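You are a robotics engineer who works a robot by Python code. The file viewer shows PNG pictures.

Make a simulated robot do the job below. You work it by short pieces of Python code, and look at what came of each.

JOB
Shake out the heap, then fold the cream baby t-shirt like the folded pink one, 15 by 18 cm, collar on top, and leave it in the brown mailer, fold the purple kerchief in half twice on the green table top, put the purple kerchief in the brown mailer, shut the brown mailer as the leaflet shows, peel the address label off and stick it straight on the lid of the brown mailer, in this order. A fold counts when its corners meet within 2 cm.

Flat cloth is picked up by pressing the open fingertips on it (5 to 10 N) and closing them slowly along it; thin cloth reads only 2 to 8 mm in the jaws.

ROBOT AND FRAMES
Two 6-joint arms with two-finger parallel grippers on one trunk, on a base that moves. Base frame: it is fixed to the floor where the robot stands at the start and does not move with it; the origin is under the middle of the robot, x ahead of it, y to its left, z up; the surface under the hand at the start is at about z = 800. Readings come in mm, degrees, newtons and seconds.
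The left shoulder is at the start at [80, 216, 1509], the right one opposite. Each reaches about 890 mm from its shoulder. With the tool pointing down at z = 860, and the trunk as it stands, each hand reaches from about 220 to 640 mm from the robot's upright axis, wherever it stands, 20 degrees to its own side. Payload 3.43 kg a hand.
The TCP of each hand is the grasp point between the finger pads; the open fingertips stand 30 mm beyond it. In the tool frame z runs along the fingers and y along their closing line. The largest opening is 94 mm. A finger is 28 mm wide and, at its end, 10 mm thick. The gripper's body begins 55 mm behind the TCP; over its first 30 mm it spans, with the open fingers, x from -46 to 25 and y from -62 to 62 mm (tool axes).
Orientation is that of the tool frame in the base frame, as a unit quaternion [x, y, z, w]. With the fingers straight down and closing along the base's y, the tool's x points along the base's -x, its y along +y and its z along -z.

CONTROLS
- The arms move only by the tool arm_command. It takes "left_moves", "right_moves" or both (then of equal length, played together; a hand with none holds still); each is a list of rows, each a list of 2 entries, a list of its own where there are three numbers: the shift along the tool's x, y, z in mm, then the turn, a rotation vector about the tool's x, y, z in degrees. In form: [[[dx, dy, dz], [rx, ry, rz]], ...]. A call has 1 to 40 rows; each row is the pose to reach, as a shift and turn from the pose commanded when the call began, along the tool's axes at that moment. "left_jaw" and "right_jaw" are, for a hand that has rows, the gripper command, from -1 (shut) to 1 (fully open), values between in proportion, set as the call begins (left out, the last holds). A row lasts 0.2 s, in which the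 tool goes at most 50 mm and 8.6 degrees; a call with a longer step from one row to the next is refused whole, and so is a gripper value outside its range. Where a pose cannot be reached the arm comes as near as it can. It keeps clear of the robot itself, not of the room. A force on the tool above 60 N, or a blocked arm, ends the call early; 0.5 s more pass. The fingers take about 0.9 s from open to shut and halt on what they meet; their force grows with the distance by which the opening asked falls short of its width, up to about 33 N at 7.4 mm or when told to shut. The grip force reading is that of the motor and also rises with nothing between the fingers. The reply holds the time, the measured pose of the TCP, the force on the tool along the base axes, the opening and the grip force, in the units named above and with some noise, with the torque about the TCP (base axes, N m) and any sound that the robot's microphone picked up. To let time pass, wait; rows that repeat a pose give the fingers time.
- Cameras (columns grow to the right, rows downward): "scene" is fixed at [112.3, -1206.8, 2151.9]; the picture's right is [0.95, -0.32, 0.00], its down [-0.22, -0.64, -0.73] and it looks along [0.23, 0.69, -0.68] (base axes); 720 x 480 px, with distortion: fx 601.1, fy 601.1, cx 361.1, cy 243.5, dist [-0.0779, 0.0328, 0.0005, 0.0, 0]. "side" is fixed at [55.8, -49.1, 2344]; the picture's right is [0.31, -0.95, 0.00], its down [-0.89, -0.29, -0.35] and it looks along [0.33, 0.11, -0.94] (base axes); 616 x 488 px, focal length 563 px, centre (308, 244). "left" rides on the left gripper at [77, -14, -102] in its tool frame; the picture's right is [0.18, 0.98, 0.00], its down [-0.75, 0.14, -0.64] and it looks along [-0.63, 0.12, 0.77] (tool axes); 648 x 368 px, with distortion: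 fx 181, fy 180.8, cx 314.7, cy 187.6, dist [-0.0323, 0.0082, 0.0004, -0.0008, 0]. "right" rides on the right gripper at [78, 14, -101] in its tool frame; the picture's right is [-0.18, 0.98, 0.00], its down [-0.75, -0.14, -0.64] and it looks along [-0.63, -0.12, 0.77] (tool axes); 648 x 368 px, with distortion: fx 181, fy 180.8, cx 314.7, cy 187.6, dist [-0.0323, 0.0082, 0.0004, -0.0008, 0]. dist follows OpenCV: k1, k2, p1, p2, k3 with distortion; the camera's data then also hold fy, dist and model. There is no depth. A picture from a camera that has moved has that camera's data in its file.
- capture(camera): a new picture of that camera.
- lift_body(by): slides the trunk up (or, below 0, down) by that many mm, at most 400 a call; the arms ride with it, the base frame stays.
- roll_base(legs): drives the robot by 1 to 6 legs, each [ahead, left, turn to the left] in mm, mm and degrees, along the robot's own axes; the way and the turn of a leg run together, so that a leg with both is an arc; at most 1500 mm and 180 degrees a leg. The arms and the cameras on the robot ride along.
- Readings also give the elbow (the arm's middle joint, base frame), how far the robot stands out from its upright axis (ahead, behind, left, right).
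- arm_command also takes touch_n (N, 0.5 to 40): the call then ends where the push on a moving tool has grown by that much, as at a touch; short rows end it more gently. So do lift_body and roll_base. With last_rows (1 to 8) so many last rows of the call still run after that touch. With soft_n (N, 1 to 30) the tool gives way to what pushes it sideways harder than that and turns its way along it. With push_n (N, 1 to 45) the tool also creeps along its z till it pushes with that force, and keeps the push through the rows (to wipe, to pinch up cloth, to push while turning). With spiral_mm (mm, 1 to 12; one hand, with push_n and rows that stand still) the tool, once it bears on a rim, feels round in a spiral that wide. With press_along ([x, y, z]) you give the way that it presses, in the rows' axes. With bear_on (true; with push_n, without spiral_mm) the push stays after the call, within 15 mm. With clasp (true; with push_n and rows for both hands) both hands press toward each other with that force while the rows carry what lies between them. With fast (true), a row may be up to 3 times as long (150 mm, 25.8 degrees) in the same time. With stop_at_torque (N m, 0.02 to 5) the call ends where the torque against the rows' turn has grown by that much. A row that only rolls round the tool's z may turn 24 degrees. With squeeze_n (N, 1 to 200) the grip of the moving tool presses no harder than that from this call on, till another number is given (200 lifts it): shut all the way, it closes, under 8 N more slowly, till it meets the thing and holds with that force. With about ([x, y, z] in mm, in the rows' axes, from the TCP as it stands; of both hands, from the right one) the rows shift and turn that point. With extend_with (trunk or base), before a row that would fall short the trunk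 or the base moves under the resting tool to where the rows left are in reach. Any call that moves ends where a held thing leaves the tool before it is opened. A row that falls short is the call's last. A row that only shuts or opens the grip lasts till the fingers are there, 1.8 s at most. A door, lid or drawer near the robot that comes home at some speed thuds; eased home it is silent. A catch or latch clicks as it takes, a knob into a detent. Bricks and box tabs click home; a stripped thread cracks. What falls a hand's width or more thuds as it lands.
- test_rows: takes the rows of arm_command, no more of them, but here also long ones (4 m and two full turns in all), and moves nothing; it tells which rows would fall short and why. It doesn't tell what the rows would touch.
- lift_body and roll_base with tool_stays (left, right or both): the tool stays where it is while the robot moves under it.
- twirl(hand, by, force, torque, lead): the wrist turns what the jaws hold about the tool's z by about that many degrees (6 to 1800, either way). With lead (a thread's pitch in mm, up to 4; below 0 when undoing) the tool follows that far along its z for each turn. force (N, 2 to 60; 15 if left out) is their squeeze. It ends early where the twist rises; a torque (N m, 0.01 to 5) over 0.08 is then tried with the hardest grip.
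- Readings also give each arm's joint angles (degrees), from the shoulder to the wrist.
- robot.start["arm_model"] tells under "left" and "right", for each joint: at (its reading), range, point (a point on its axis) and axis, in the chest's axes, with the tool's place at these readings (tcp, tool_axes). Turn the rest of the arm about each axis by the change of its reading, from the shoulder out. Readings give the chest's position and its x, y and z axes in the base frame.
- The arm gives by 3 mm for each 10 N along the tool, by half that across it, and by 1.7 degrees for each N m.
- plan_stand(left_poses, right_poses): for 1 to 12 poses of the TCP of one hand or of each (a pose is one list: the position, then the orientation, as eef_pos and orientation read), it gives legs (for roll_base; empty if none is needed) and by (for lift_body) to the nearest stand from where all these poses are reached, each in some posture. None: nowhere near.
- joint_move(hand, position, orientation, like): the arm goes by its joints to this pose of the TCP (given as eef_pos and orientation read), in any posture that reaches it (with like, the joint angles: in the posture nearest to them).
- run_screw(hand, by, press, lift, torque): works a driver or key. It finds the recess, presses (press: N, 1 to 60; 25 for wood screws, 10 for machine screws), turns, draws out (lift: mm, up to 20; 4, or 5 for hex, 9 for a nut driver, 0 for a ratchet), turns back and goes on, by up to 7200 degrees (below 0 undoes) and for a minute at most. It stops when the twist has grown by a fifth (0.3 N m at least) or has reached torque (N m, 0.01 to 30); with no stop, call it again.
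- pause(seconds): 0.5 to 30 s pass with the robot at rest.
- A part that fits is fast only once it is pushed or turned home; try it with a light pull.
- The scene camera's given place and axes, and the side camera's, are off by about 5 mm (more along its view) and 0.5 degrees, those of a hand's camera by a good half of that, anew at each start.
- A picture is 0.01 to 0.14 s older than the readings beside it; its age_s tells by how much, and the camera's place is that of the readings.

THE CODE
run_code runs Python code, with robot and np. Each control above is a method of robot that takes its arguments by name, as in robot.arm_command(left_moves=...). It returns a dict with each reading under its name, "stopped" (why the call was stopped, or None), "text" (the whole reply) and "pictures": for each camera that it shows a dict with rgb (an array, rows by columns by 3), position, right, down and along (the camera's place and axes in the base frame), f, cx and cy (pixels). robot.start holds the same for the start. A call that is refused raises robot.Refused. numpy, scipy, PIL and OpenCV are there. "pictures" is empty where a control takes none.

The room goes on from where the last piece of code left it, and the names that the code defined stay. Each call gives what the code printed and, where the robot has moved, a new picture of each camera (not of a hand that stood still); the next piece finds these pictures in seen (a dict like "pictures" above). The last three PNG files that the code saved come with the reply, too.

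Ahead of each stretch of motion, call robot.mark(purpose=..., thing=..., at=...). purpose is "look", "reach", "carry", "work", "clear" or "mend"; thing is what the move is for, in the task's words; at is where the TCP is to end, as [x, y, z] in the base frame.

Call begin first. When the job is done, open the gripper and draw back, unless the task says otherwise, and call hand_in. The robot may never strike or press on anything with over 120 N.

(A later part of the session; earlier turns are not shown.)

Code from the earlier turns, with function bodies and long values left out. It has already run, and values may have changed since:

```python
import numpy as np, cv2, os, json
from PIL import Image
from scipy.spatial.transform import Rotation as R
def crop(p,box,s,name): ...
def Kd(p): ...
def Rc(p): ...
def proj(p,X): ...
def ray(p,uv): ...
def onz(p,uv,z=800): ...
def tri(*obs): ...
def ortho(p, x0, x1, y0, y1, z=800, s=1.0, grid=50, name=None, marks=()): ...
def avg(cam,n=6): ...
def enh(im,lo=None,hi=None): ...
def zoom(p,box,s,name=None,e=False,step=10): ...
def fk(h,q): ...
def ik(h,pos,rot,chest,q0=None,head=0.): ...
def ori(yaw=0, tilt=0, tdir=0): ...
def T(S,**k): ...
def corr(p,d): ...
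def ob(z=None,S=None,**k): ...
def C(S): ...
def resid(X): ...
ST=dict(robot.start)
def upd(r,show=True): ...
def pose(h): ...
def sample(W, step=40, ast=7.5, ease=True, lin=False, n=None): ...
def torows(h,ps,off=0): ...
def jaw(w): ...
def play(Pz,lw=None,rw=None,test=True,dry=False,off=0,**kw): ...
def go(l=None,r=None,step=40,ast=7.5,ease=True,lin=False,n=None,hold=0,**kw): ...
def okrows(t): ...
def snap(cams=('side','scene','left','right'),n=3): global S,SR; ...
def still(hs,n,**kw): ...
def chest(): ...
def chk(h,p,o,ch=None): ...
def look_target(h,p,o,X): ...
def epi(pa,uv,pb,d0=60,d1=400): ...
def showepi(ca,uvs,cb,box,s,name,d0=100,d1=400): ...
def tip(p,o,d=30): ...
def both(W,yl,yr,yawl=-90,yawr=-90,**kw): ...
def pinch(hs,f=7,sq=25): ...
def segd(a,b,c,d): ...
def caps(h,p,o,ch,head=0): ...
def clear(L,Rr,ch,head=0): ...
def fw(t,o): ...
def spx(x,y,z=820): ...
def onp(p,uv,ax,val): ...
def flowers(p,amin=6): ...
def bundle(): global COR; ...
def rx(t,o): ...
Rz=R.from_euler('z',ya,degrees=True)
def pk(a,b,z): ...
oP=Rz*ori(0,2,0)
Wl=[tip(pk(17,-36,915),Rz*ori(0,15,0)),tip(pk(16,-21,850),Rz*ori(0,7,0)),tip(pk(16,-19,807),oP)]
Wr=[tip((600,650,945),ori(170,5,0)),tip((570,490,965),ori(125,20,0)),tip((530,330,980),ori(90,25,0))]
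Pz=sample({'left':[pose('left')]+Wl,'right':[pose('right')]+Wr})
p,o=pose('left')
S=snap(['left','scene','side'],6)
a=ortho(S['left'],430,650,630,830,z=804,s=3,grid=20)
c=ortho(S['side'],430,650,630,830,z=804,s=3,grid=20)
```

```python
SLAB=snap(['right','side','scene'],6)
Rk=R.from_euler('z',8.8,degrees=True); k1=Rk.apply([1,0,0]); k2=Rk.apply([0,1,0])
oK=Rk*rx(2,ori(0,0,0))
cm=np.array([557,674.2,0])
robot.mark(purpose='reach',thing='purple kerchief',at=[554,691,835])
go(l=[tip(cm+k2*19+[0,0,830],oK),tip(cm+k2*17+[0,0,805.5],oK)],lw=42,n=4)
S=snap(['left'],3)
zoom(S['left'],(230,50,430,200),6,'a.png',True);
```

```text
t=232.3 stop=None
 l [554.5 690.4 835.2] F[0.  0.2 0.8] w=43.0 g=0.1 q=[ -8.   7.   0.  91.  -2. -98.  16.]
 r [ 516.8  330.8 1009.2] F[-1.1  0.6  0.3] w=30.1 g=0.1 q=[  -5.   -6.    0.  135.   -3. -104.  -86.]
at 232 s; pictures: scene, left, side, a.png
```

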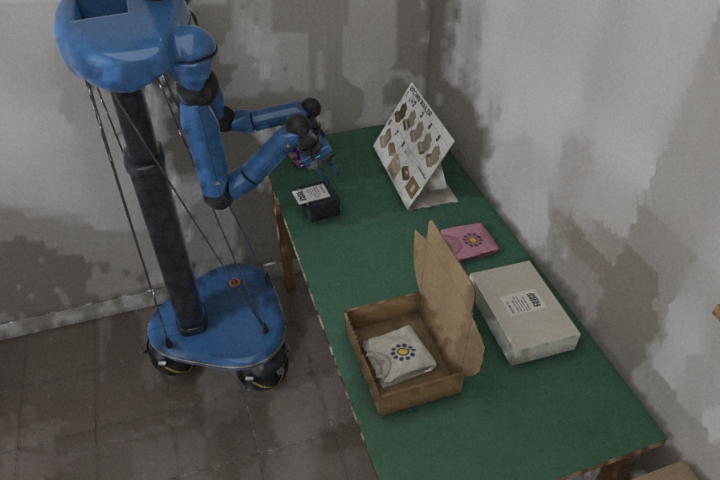

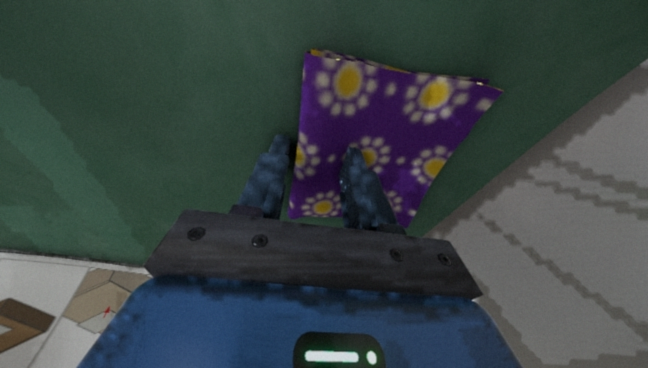

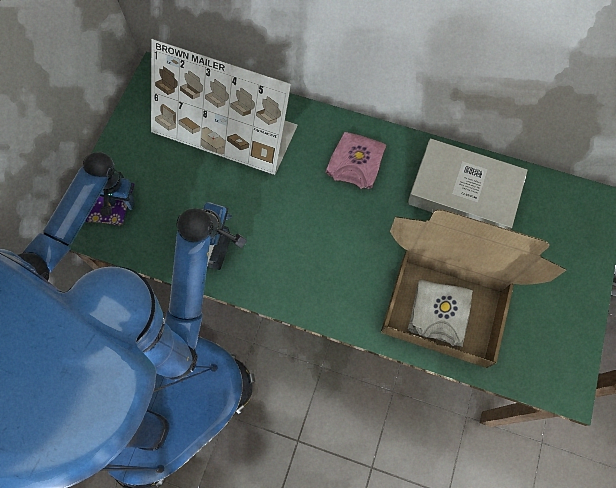

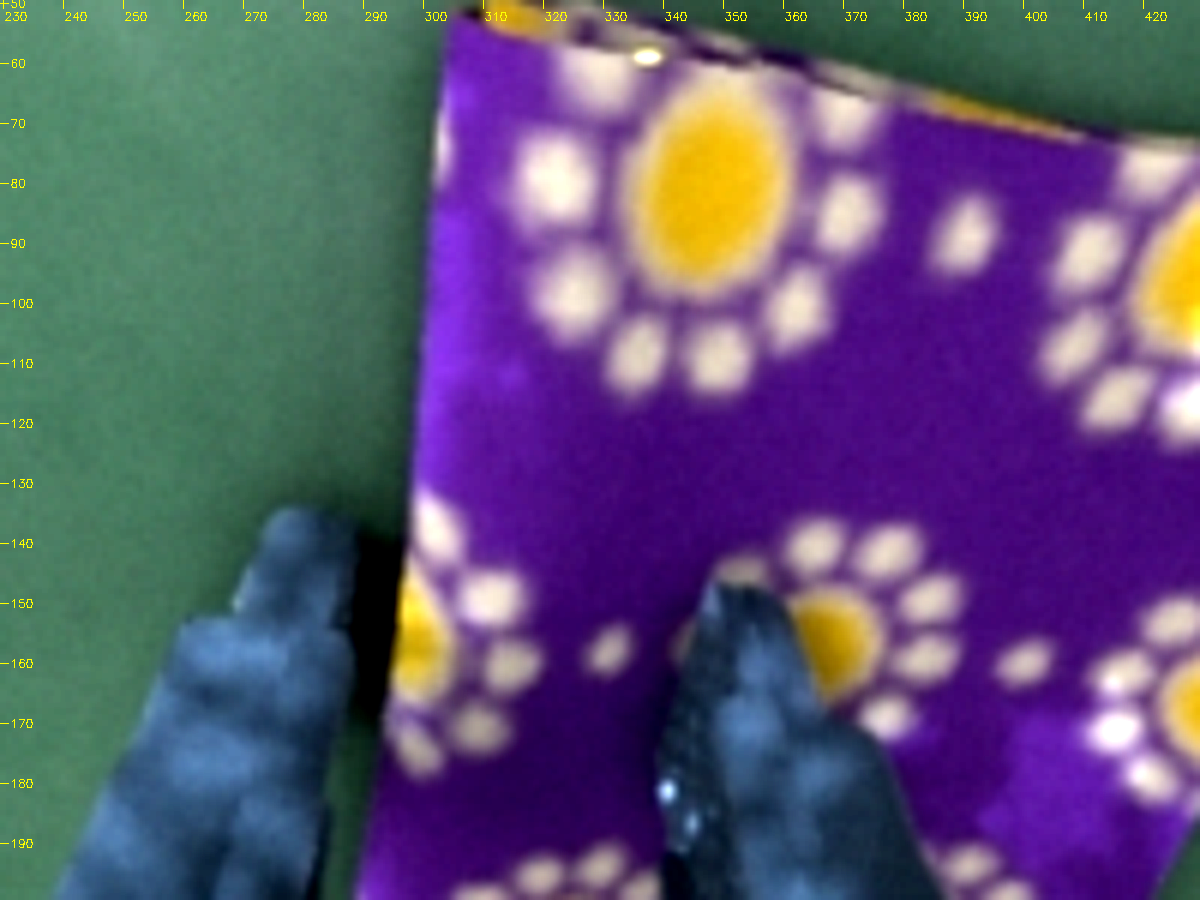

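```python
robot.mark(purpose='work',thing='purple kerchief',at=[552,707,833])
still(['left'],3,push_n=6)
p,o=pose('left')
Pz={'left':[(p+k2*d,o) for d in (3,8,12,14.5,16,17,17,17)]}
play(Pz,lw=0,push_n=6,squeeze_n=22)
S=snap(['left','side'],3)
zoom(S['left'],(250,40,500,230),5,'a.png',True)
ortho(S['side'],430,650,630,830,z=804,s=3,grid=20,name='b.png');
```

```text
t=233.3 stop=None
 l [554.8 690.2 831.6] F[0.2 0.6 4.4] w=43.0 g=0.2 q=[ -8.   7.   0.  90.  -2. -98.  16.]
 r [ 516.7  330.6 1009.2] F[-1.3  0.4  0.1] w=30.1 g=0.0 q=[  -5.   -6.    0.  135.   -3. -104.  -86.]
t=235.7 stop=None
 l [551.8 706.8 831.9] F[-1.9 -1.3  6.1] w=10.8 g=17.9 q=[ -6.   6.   0.  91.  -2. -98.  14.]
 r [ 516.2  330.5 1009.1] F[-1.7  0.9 -0.1] w=30.1 g=0.1 q=[  -5.   -6.    0.  135.   -3. -104.  -86.]
at 236 s; pictures: scene, left, side, a.png, b.png
```

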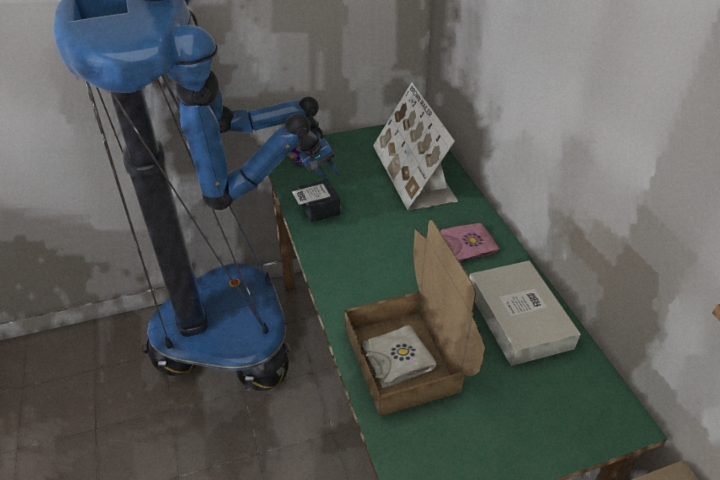

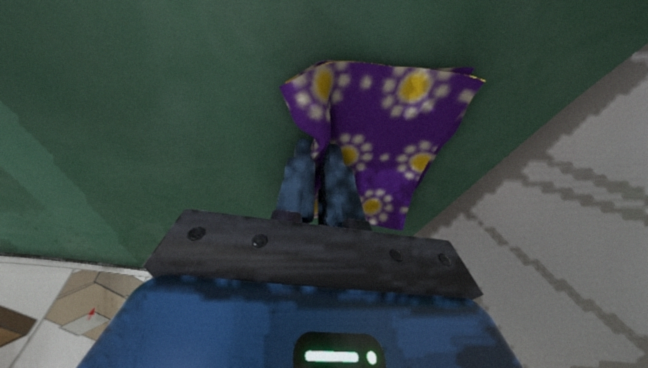

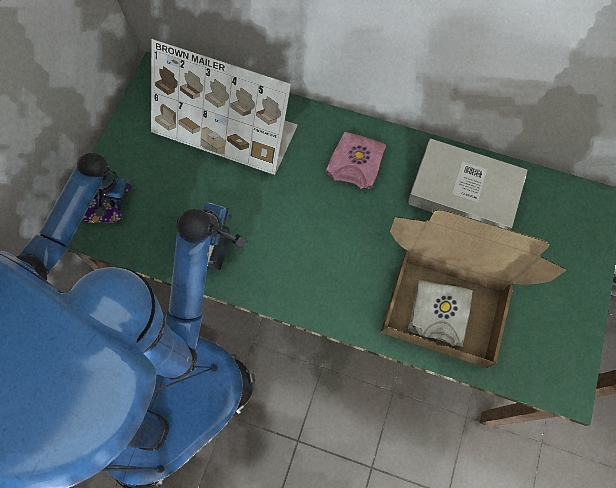

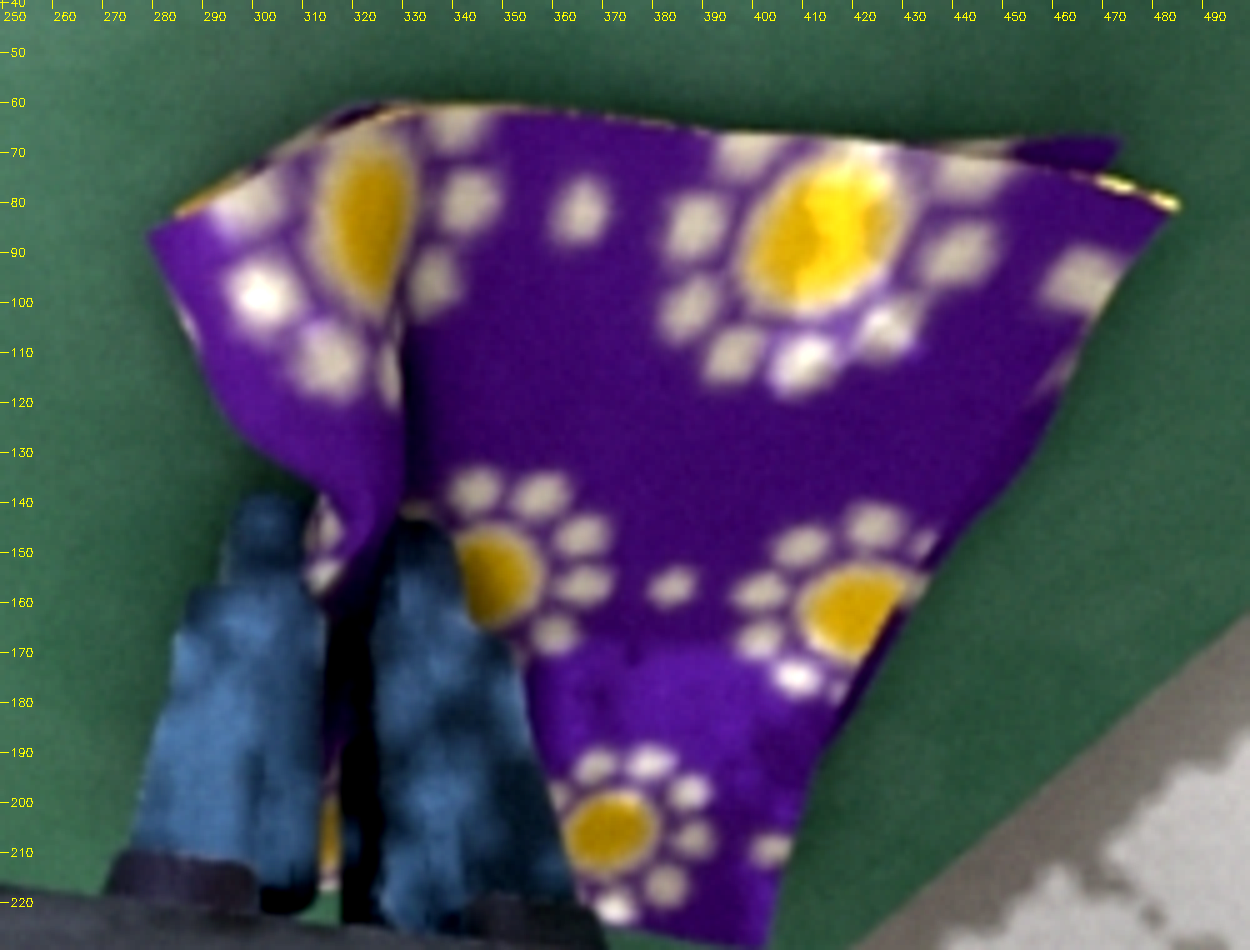

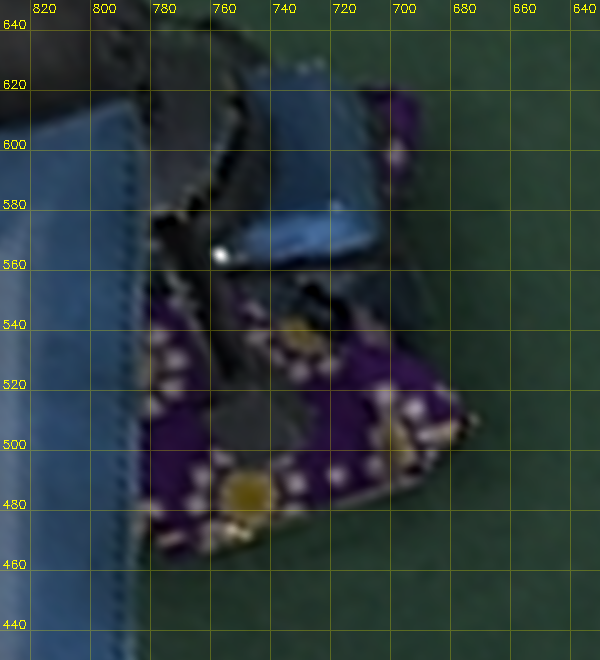

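```python
def flap_pose(h,th,r=52,z=1050,lean=20,hx=641,hy=None):
    s=1 if h=='left' else -1
    hy=(-163 if h=='left' else -435) if hy is None else hy
    Rt=R.from_euler('z',s*th,degrees=True)
    o=Rt*ori(-90*s,lean,-90*s)
    return (np.array([hx,hy,z])+Rt.apply([0,s*r,0]),o)
for bx in (20,50,80):
  for cz in (1440,1500):
    ch=np.array([bx+2,-299,cz]); print(bx,cz)
    for th in (0,60,90,115):
        L=flap_pose('left',th); Rr=flap_pose('right',th)
        q,e,_=ik('left',*L,ch,[0,0,0,100,0,-100,-90+th])
        print('  ',th,clear(L,Rr,ch),q.round())
    q,e,_=ik('left',*tip((525,-345,832),ori(0,0,0)),ch,ST['left_joint angles']); print('   lay',q.round(),round(e))
```

```text
20 1440
   0 clr 321 (0, 0) err 0/0 j4 78/78 [   5.   34.    0.   78.   22. -112.  -86.]
   60 clr 203 (3, 3) err 0/0 j4 104/104 [  -2.   18.    0.  104.    9. -104.  -24.]
   90 clr 122 (3, 3) err 0/0 j4 106/106 [ -11.   16.    0.  106.   -4. -103.    9.]
   115 clr 68 (3, 3) err 0/0 j4 101/101 [ -17.   20.    0.  101.  -14. -105.   37.]
   lay [-32.  24.   0.  62.   0. -86.  32.] 0
20 1500
   0 clr 321 (0, 0) err 0/0 j4 70/70 [   5.   32.    0.   70.   20. -103.  -90.]
   60 clr 203 (3, 3) err 0/0 j4 98/98 [ -2.  14.   0.  98.   9. -94. -25.]
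   90 clr 122 (3, 3) err 0/0 j4 100/100 [-11.  13.   0. 100.  -4. -93.  10.]
   115 clr 68 (3, 3) err 0/0 j4 94/94 [-17.  17.   0.  94. -13. -96.  39.]
   lay [-32.  29.   0.  43.   0. -72.  32.] 0
50 1440
   0 clr 321 (0, 0) err 1/1 j4 86/86 [   5.   29.    0.   86.   22. -115.  -85.]
   60 clr 203 (3, 3) err 0/0 j4 111/111 [  -3.   13.    0.  111.    9. -106.  -23.]
   90 clr 122 (3, 3) err 0/0 j4 112/112 [ -12.   12.    0.  112.   -4. -105.   10.]
   115 clr 68 (3, 3) err 0/0 j4 107/107 [ -18.   16.    0.  107.  -14. -108.   37.]
   lay [-34.  19.   0.  69.   0. -89.  34.] 0
50 1500
   0 clr 321 (0, 0) err 0/0 j4 79/79 [   5.   27.    0.   79.   21. -106.  -89.]
   60 clr 203 (3, 3) err 0/0 j4 104/104 [ -3.  10.   0. 104.   9. -96. -25.]
   90 clr 122 (3, 3) err 0/0 j4 105/106 [-12.   8.   0. 105.  -4. -94.  11.]
   115 clr 68 (3, 3) err 0/0 j4 101/101 [-18.  12.   0. 101. -14. -98.  40.]
   lay [-34.  23.   0.  53.   0. -76.  34.] 0
80 1440
   0 clr 321 (0, 0) err 11/11 j4 94/94 [   5.   23.    0.   94.   23. -115.  -85.]
   60 clr 203 (3, 3) err 0/0 j4 116/116 [  -3.    9.    0.  116.    9. -107.  -23.]
   90 clr 122 (3, 3) err 0/0 j4 118/118 [ -13.    8.    0.  118.   -4. -106.   11.]
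   115 clr 68 (3, 3) err 0/0 j4 113/113 [ -20.   12.    0.  113.  -15. -109.   38.]
   lay [-36.  15.   0.  76.   0. -91.  36.] 0
80 1500
   0 clr 321 (0, 0) err 0/0 j4 87/87 [   5.   22.    0.   87.   21. -109.  -88.]
   60 clr 203 (3, 3) err 0/0 j4 110/110 [ -3.   5.   0. 110.   9. -97. -25.]
   90 clr 122 (3, 3) err 0/0 j4 111/111 [-13.   4.   0. 111.  -4. -96.  11.]
   115 clr 68 (3, 3) err 0/0 j4 106/106 [-20.   8.   0. 106. -14. -99.  40.]
   lay [-36.  17.   0.  61.   0. -79.  36.] 0
at 236 s; pictures: none, as the robot has not moved
```

```python
robot.mark(purpose='carry',thing='purple kerchief',at=[545,730,1045])
p,o=pose('left')
go(l=[(p+k2*6+[0,0,35],o),(p+k2*22+[-2,0,80],o),(p+k2*30+[-5,0,115],Rk*ori(0,5,0))],step=30)
upd(robot.lift_body(by=100))
S=snap(['left','scene','side','right'],3)
zoom(S['left'],(200,60,460,230),4.8,'a.png',True)
zoom(S['scene'],(260,60,380,190),8,'b.png',True);print(chest())
```

```text
t=237.3 stop=None
 l [542.4 736.8 943.2] F[ 0.   0.8 -0.2] w=10.5 g=18.7 q=[  -0.    5.    0.  113.   -0. -113.    9.]
 r [ 517.   330.7 1009. ] F[-1.5  0.6 -0.2] w=30.1 g=0.0 q=[  -5.   -6.    0.  135.   -3. -104.  -86.]
t=239.5 stop=None
 l [ 541.7  737.5 1042.6] F[-0.2 -2.  -0.8] w=10.5 g=18.1 q=[  -1.    5.    0.  113.   -1. -113.    9.]
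 r [ 516.3  330.5 1109. ] F[-1.4  0.7 -0.8] w=30.1 g=0.1 q=[  -5.   -6.    0.  135.   -3. -104.  -86.]
[  80.8  520.6 1488.7]
at 240 s; pictures: scene, right, left, side, a.png, b.png
```

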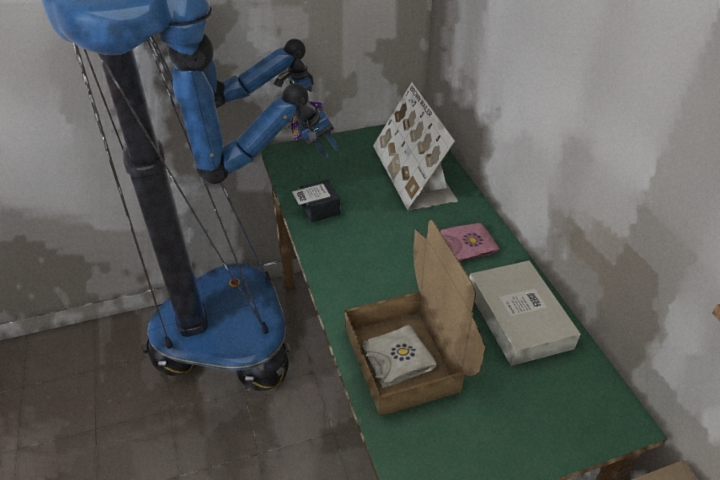

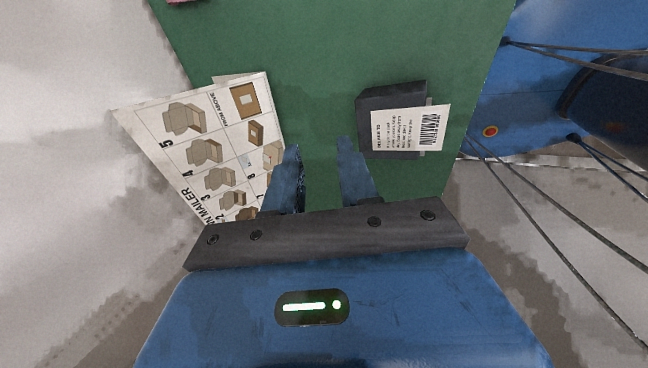

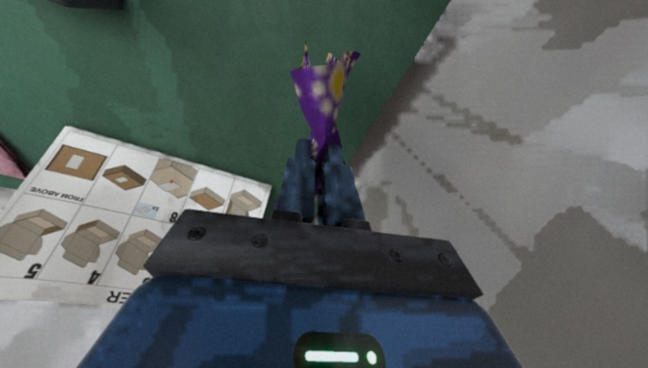

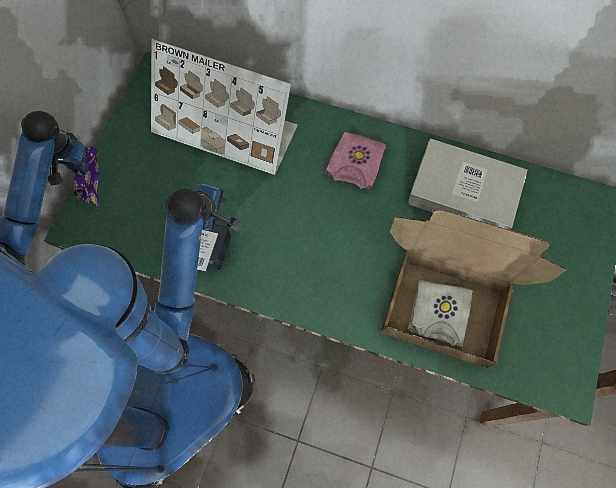

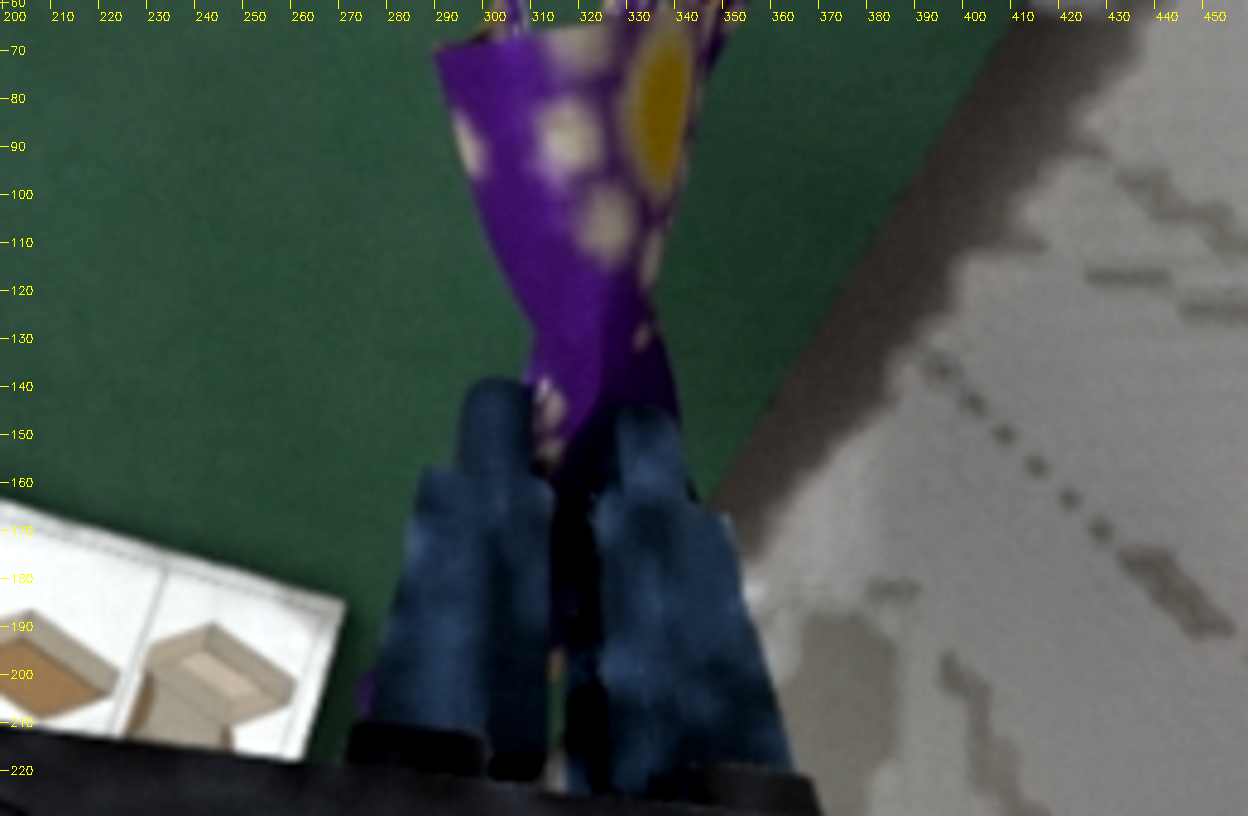

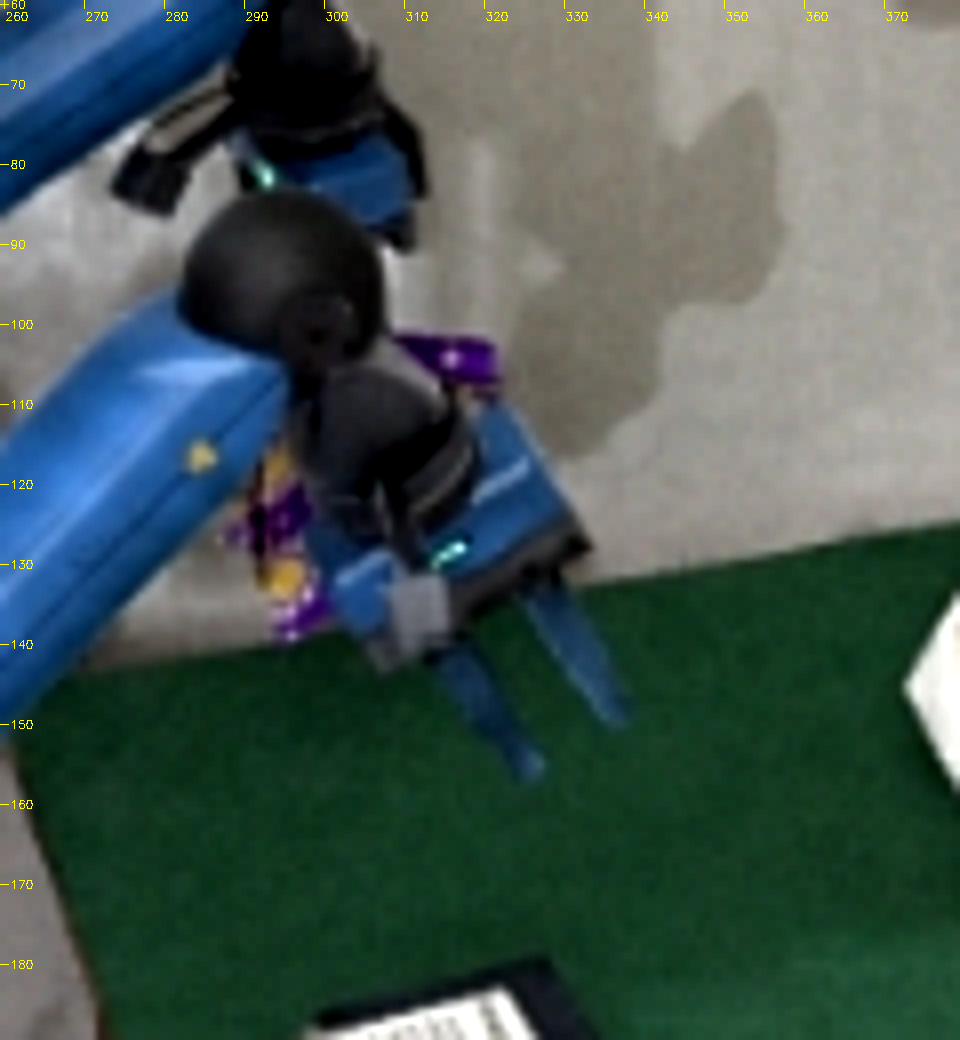

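```python
SLAB2=S
x,y,h=ST['robot x, y, heading']; d=R.from_euler('z',-h,degrees=True).apply([40-x,-296-y,0])
robot.mark(purpose='carry',thing='purple kerchief',at=[503,-83,1043])
upd(robot.roll_base(legs=[[float(d[0]),float(d[1]),0]]))
print(ST['robot x, y, heading'],chest())
S=snap(['left','scene','side','right'],5)
uv=proj(S['side'],pose('left')[0]-[0,0,70]); zoom(S['side'],(int(uv[0])-50,int(uv[1])-50,int(uv[0])+50,int(uv[1])+50),7,'a.png',True)
uv=proj(S['scene'],pose('left')[0]-[0,0,70]); zoom(S['scene'],(int(uv[0])-50,int(uv[1])-50,int(uv[0])+50,int(uv[1])+50),7,'b.png',True)
zoom(S['left'],(260,25,400,160),6,'c.png',True);
```

```text
t=245.7 stop=None
 l [ 501.8  -78.8 1043. ] F[-1.  -2.4 -0.2] w=10.5 g=18.4 q=[  -1.    5.    0.  113.   -1. -113.    9.]
 r [ 482.  -485.6 1109.1] F[-0.1  0.9 -0.4] w=30.1 g=0.1 q=[  -5.   -6.    0.  135.   -3. -104.  -86.]
[42.3, -302.2, 0.8] [  43.7 -301.  1488.7]
at 246 s; pictures: scene, right, left, side, a.png, b.png, c.png
```

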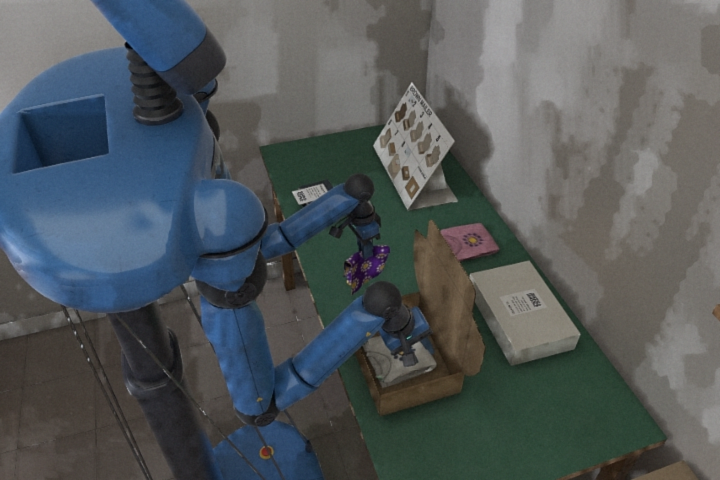

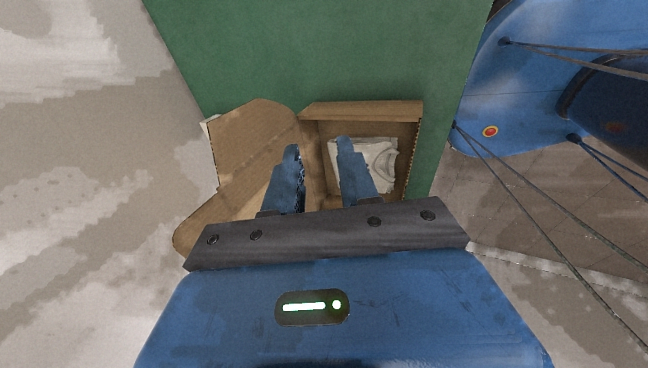

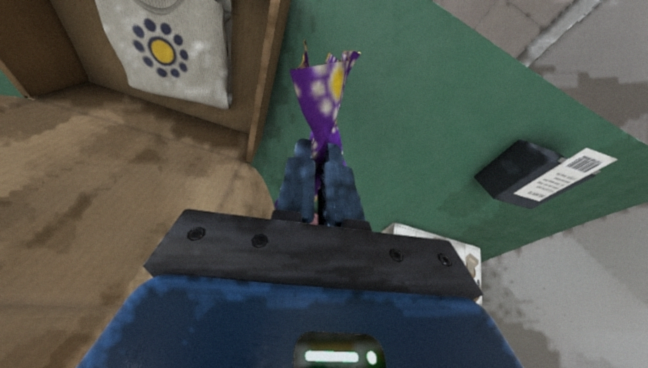

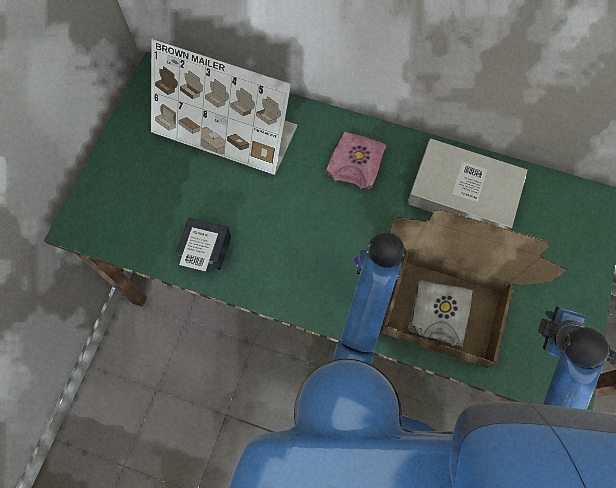

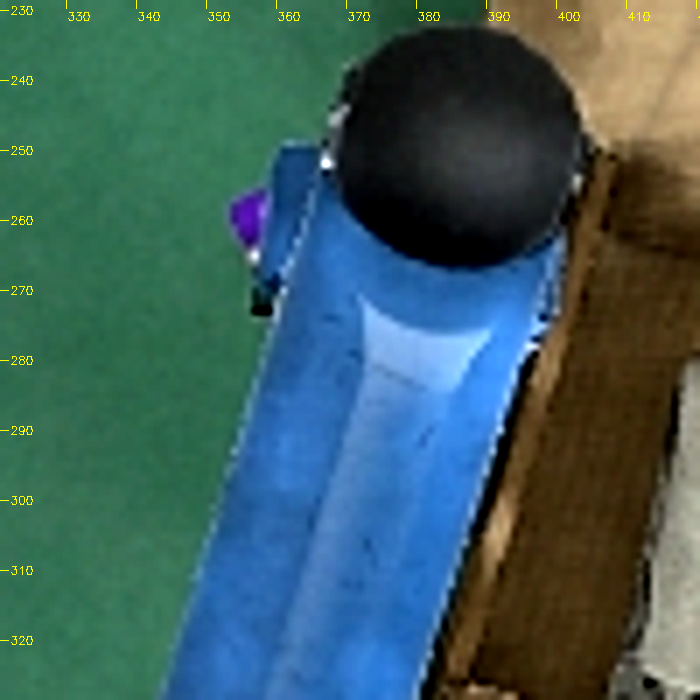

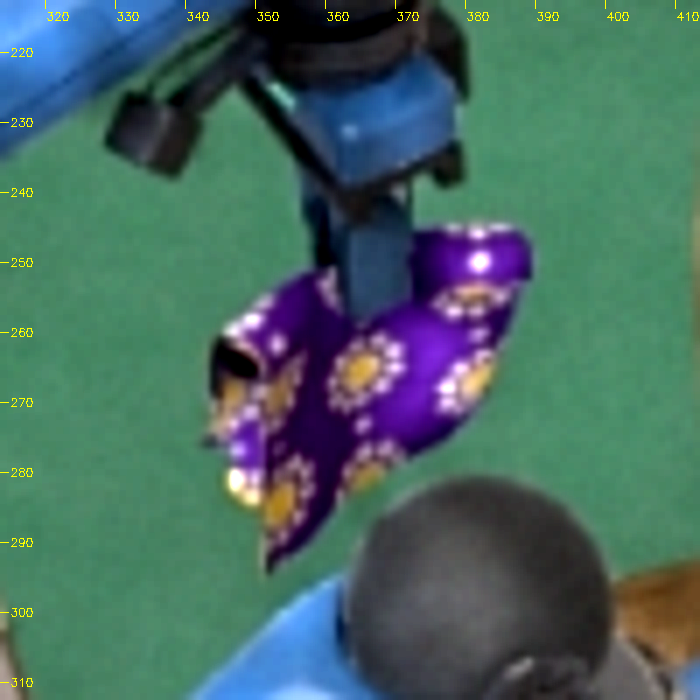

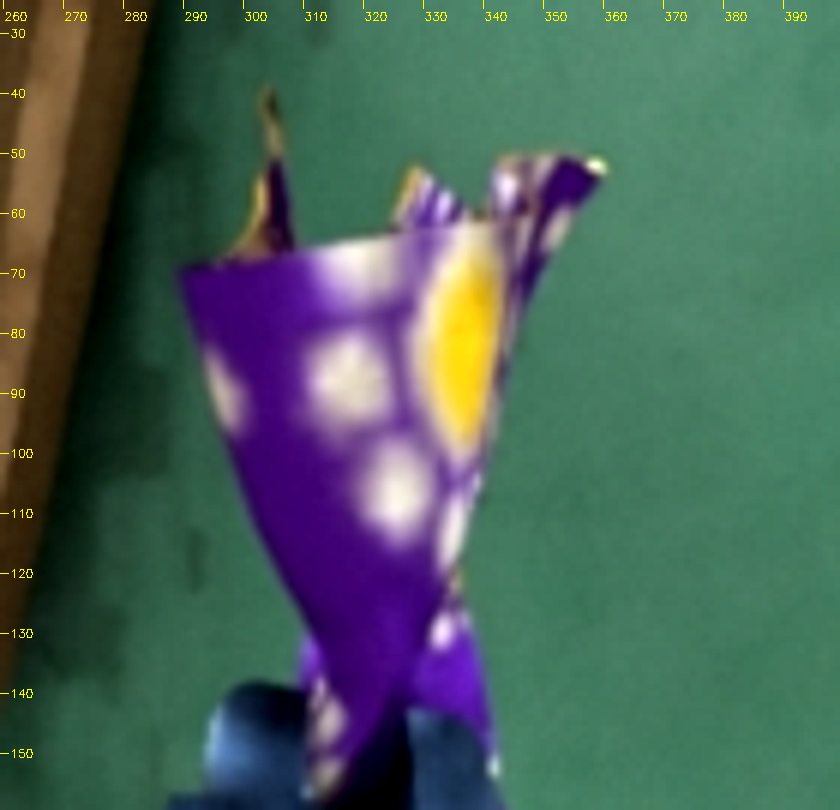

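```python
zoom(S['right'],(160,85,440,285),4.6,'a.png',True)
zoom(S['scene'],(400,210,500,400),6.5,'b.png',True)
zoom(SLAB2['side'],(375,195,580,375),6,'c.png',True);
```

```text
at 246 s; pictures: a.png, b.png, c.png
```

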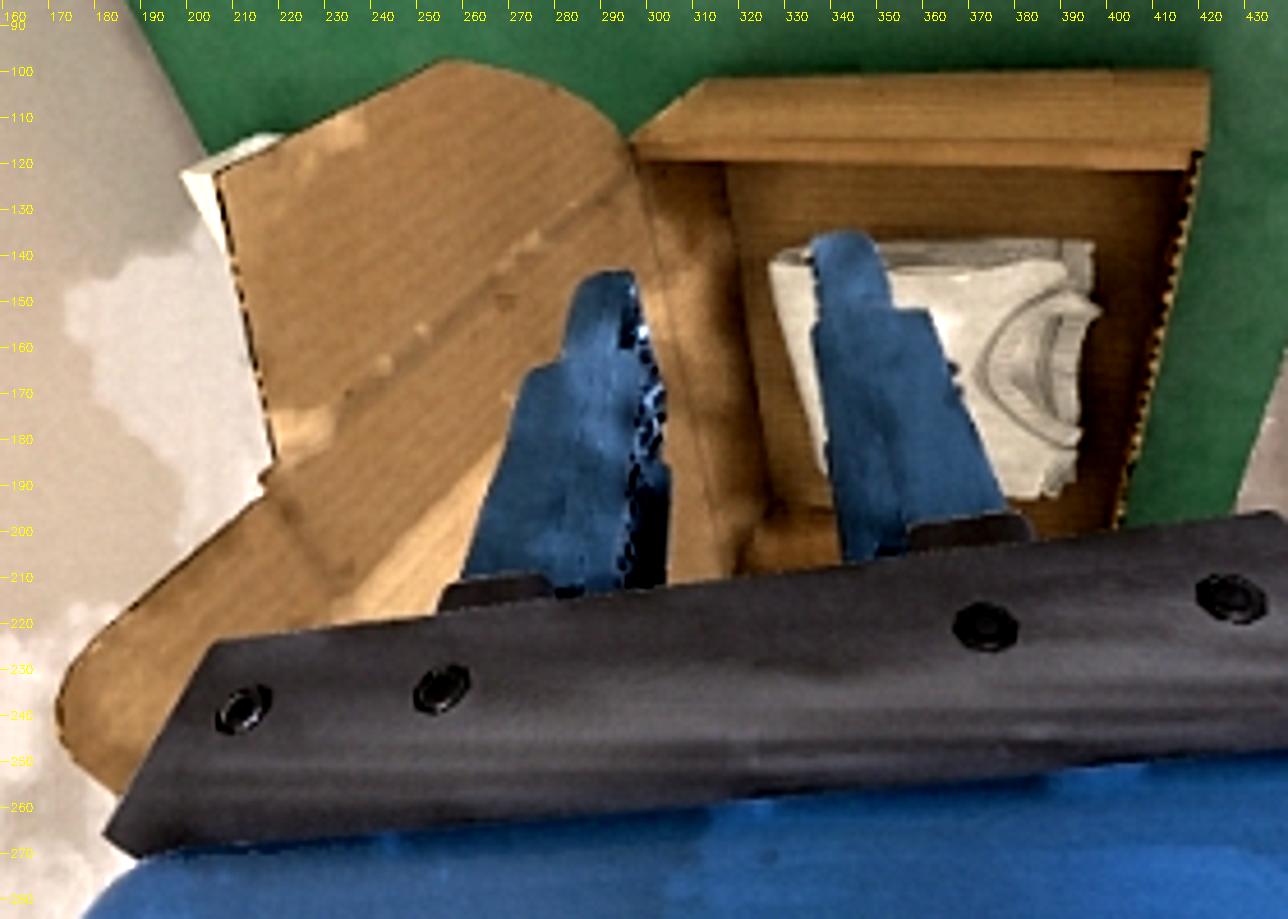

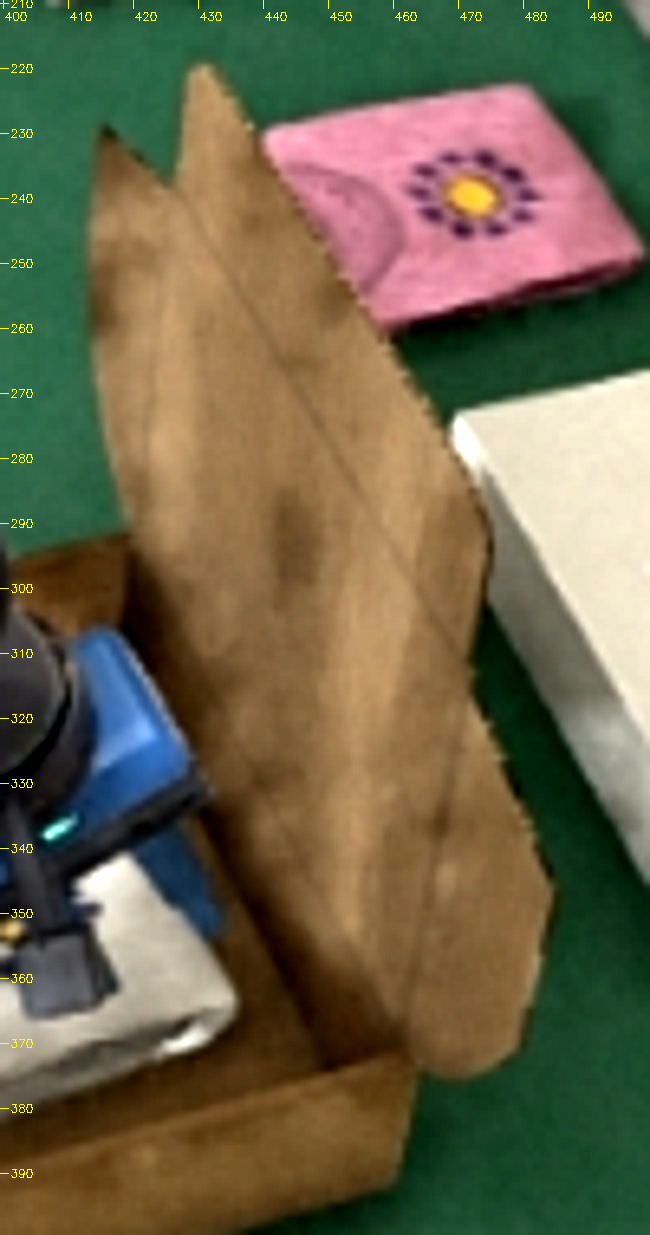

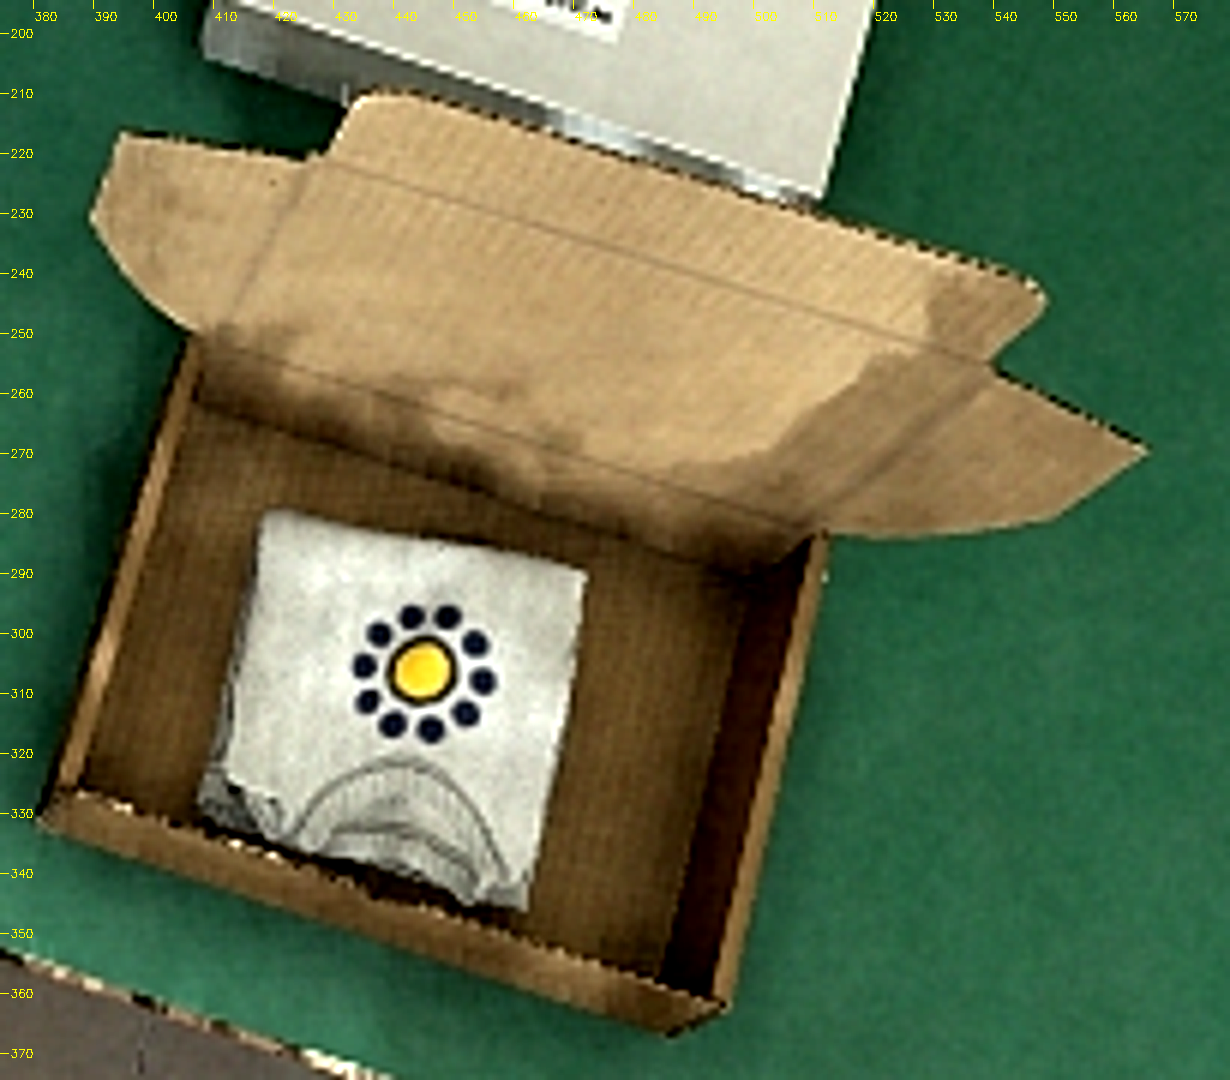

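```python
M={'side':SLAB2['side'],'scene':S['scene'],'right':S['right'],'left':S['left']}
pts={'Rflap tip':dict(side=(566,269.8),scene=(484.7,346.5),right=(206.5,122.5)),
'Rflap low':dict(side=(551,280.7),scene=(479,371),right=(256,97.5)),
'R hinge top':dict(side=(539.5,256),scene=(471.3,316),right=(219,186)),
'R tuck root':dict(side=(539,254.5),scene=(471.3,311),right=(217,191.5)),
'R back corner':dict(side=(511.5,283.5),scene=(463,371.5),right=(296.5,116)),
'R front top outer':dict(side=(496.5,362),right=(421.5,117)),
'R front bottom':dict(side=(486,367.3),right=(422.5,100)),
'Lflap tip':dict(side=(394.7,216.7),scene=(415.5,228.7)),
'L hinge top':dict(side=(425.5,221),scene=(425.5,238)),
'L back corner':dict(side=(406.5,251),scene=(419,292),left=(247,162)),
}
for k,v in pts.items(): print(k,T(M,**v))
def plane_img(p,x,y0,y1,z0,z1,s=2.5,name=None):
    ys=np.arange(y1,y0,-1/s); zs=np.arange(z1,z0,-1/s); Z,Y=np.meshgrid(zs,ys,indexing='ij')
    X=x(Y,Z) if callable(x) else np.full_like(Y,x)
    uv=np.nan_to_num(proj(p,np.stack([X,Y,Z],-1)),nan=-10).astype(np.float32)
    im=np.clip(cv2.remap(np.ascontiguousarray(p['rgb']),uv[...,0],uv[...,1],cv2.INTER_CUBIC),0,255).astype(np.uint8); im=enh(im)
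    for y in range(int(np.ceil(y0/20))*20,y1,20):
        c=int((y1-y)*s); cv2.line(im,(c,0),(c,10),(255,255,0),1); cv2.putText(im,str(y),(c-12,22),0,.35,(255,255,0),1)
    for z in range(int(np.ceil(z0/20))*20,z1,20):
        r=int((z1-z)*s); cv2.line(im,(0,r),(10,r),(255,255,0),1); cv2.putText(im,str(z),(12,r+4),0,.35,(255,255,0),1)
    if name: Image.fromarray(im).save(name)
    return im
plane_img(M['side'],lambda Y,Z:640+(Y+300)*.016,-540,-60,860,1200,2.6,'a.png');plane_img(M['right'],lambda Y,Z:640+(Y+300)*.016,-540,-300,860,1200,2.6,'b.png');
```

```text
Rflap tip (array([ 637.3, -510.3, 1069.7]), [0.4, 0.5, 1.1])
Rflap low (array([ 637.3, -511.2,  978.7]), [0.1, 0.9, 1.4])
R hinge top (array([ 638.3, -437. , 1095.9]), [0.7, 1.3, 1.7])
R tuck root (array([ 639. , -432. , 1103.6]), [0.1, 0.1, 0.4])
R back corner (array([ 639.7, -444.7,  881.8]), [0.8, 0.3, 1.1])
R front top outer (array([ 416.4, -445.3,  886.7]), [0.1, 0.2])
R front bottom (array([ 415.8, -444.5,  799.5]), [0.1, 0.2])
Lflap tip (array([ 645.3,  -87.6, 1066.3]), [0.3, 0.3])
L hinge top (array([ 642.6, -160. , 1095.6]), [0.1, 0.1])
L back corner (array([ 641.1, -153.1,  883. ]), [1.1, 0.5, 1.7])
at 246 s; pictures: a.png, b.png
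```

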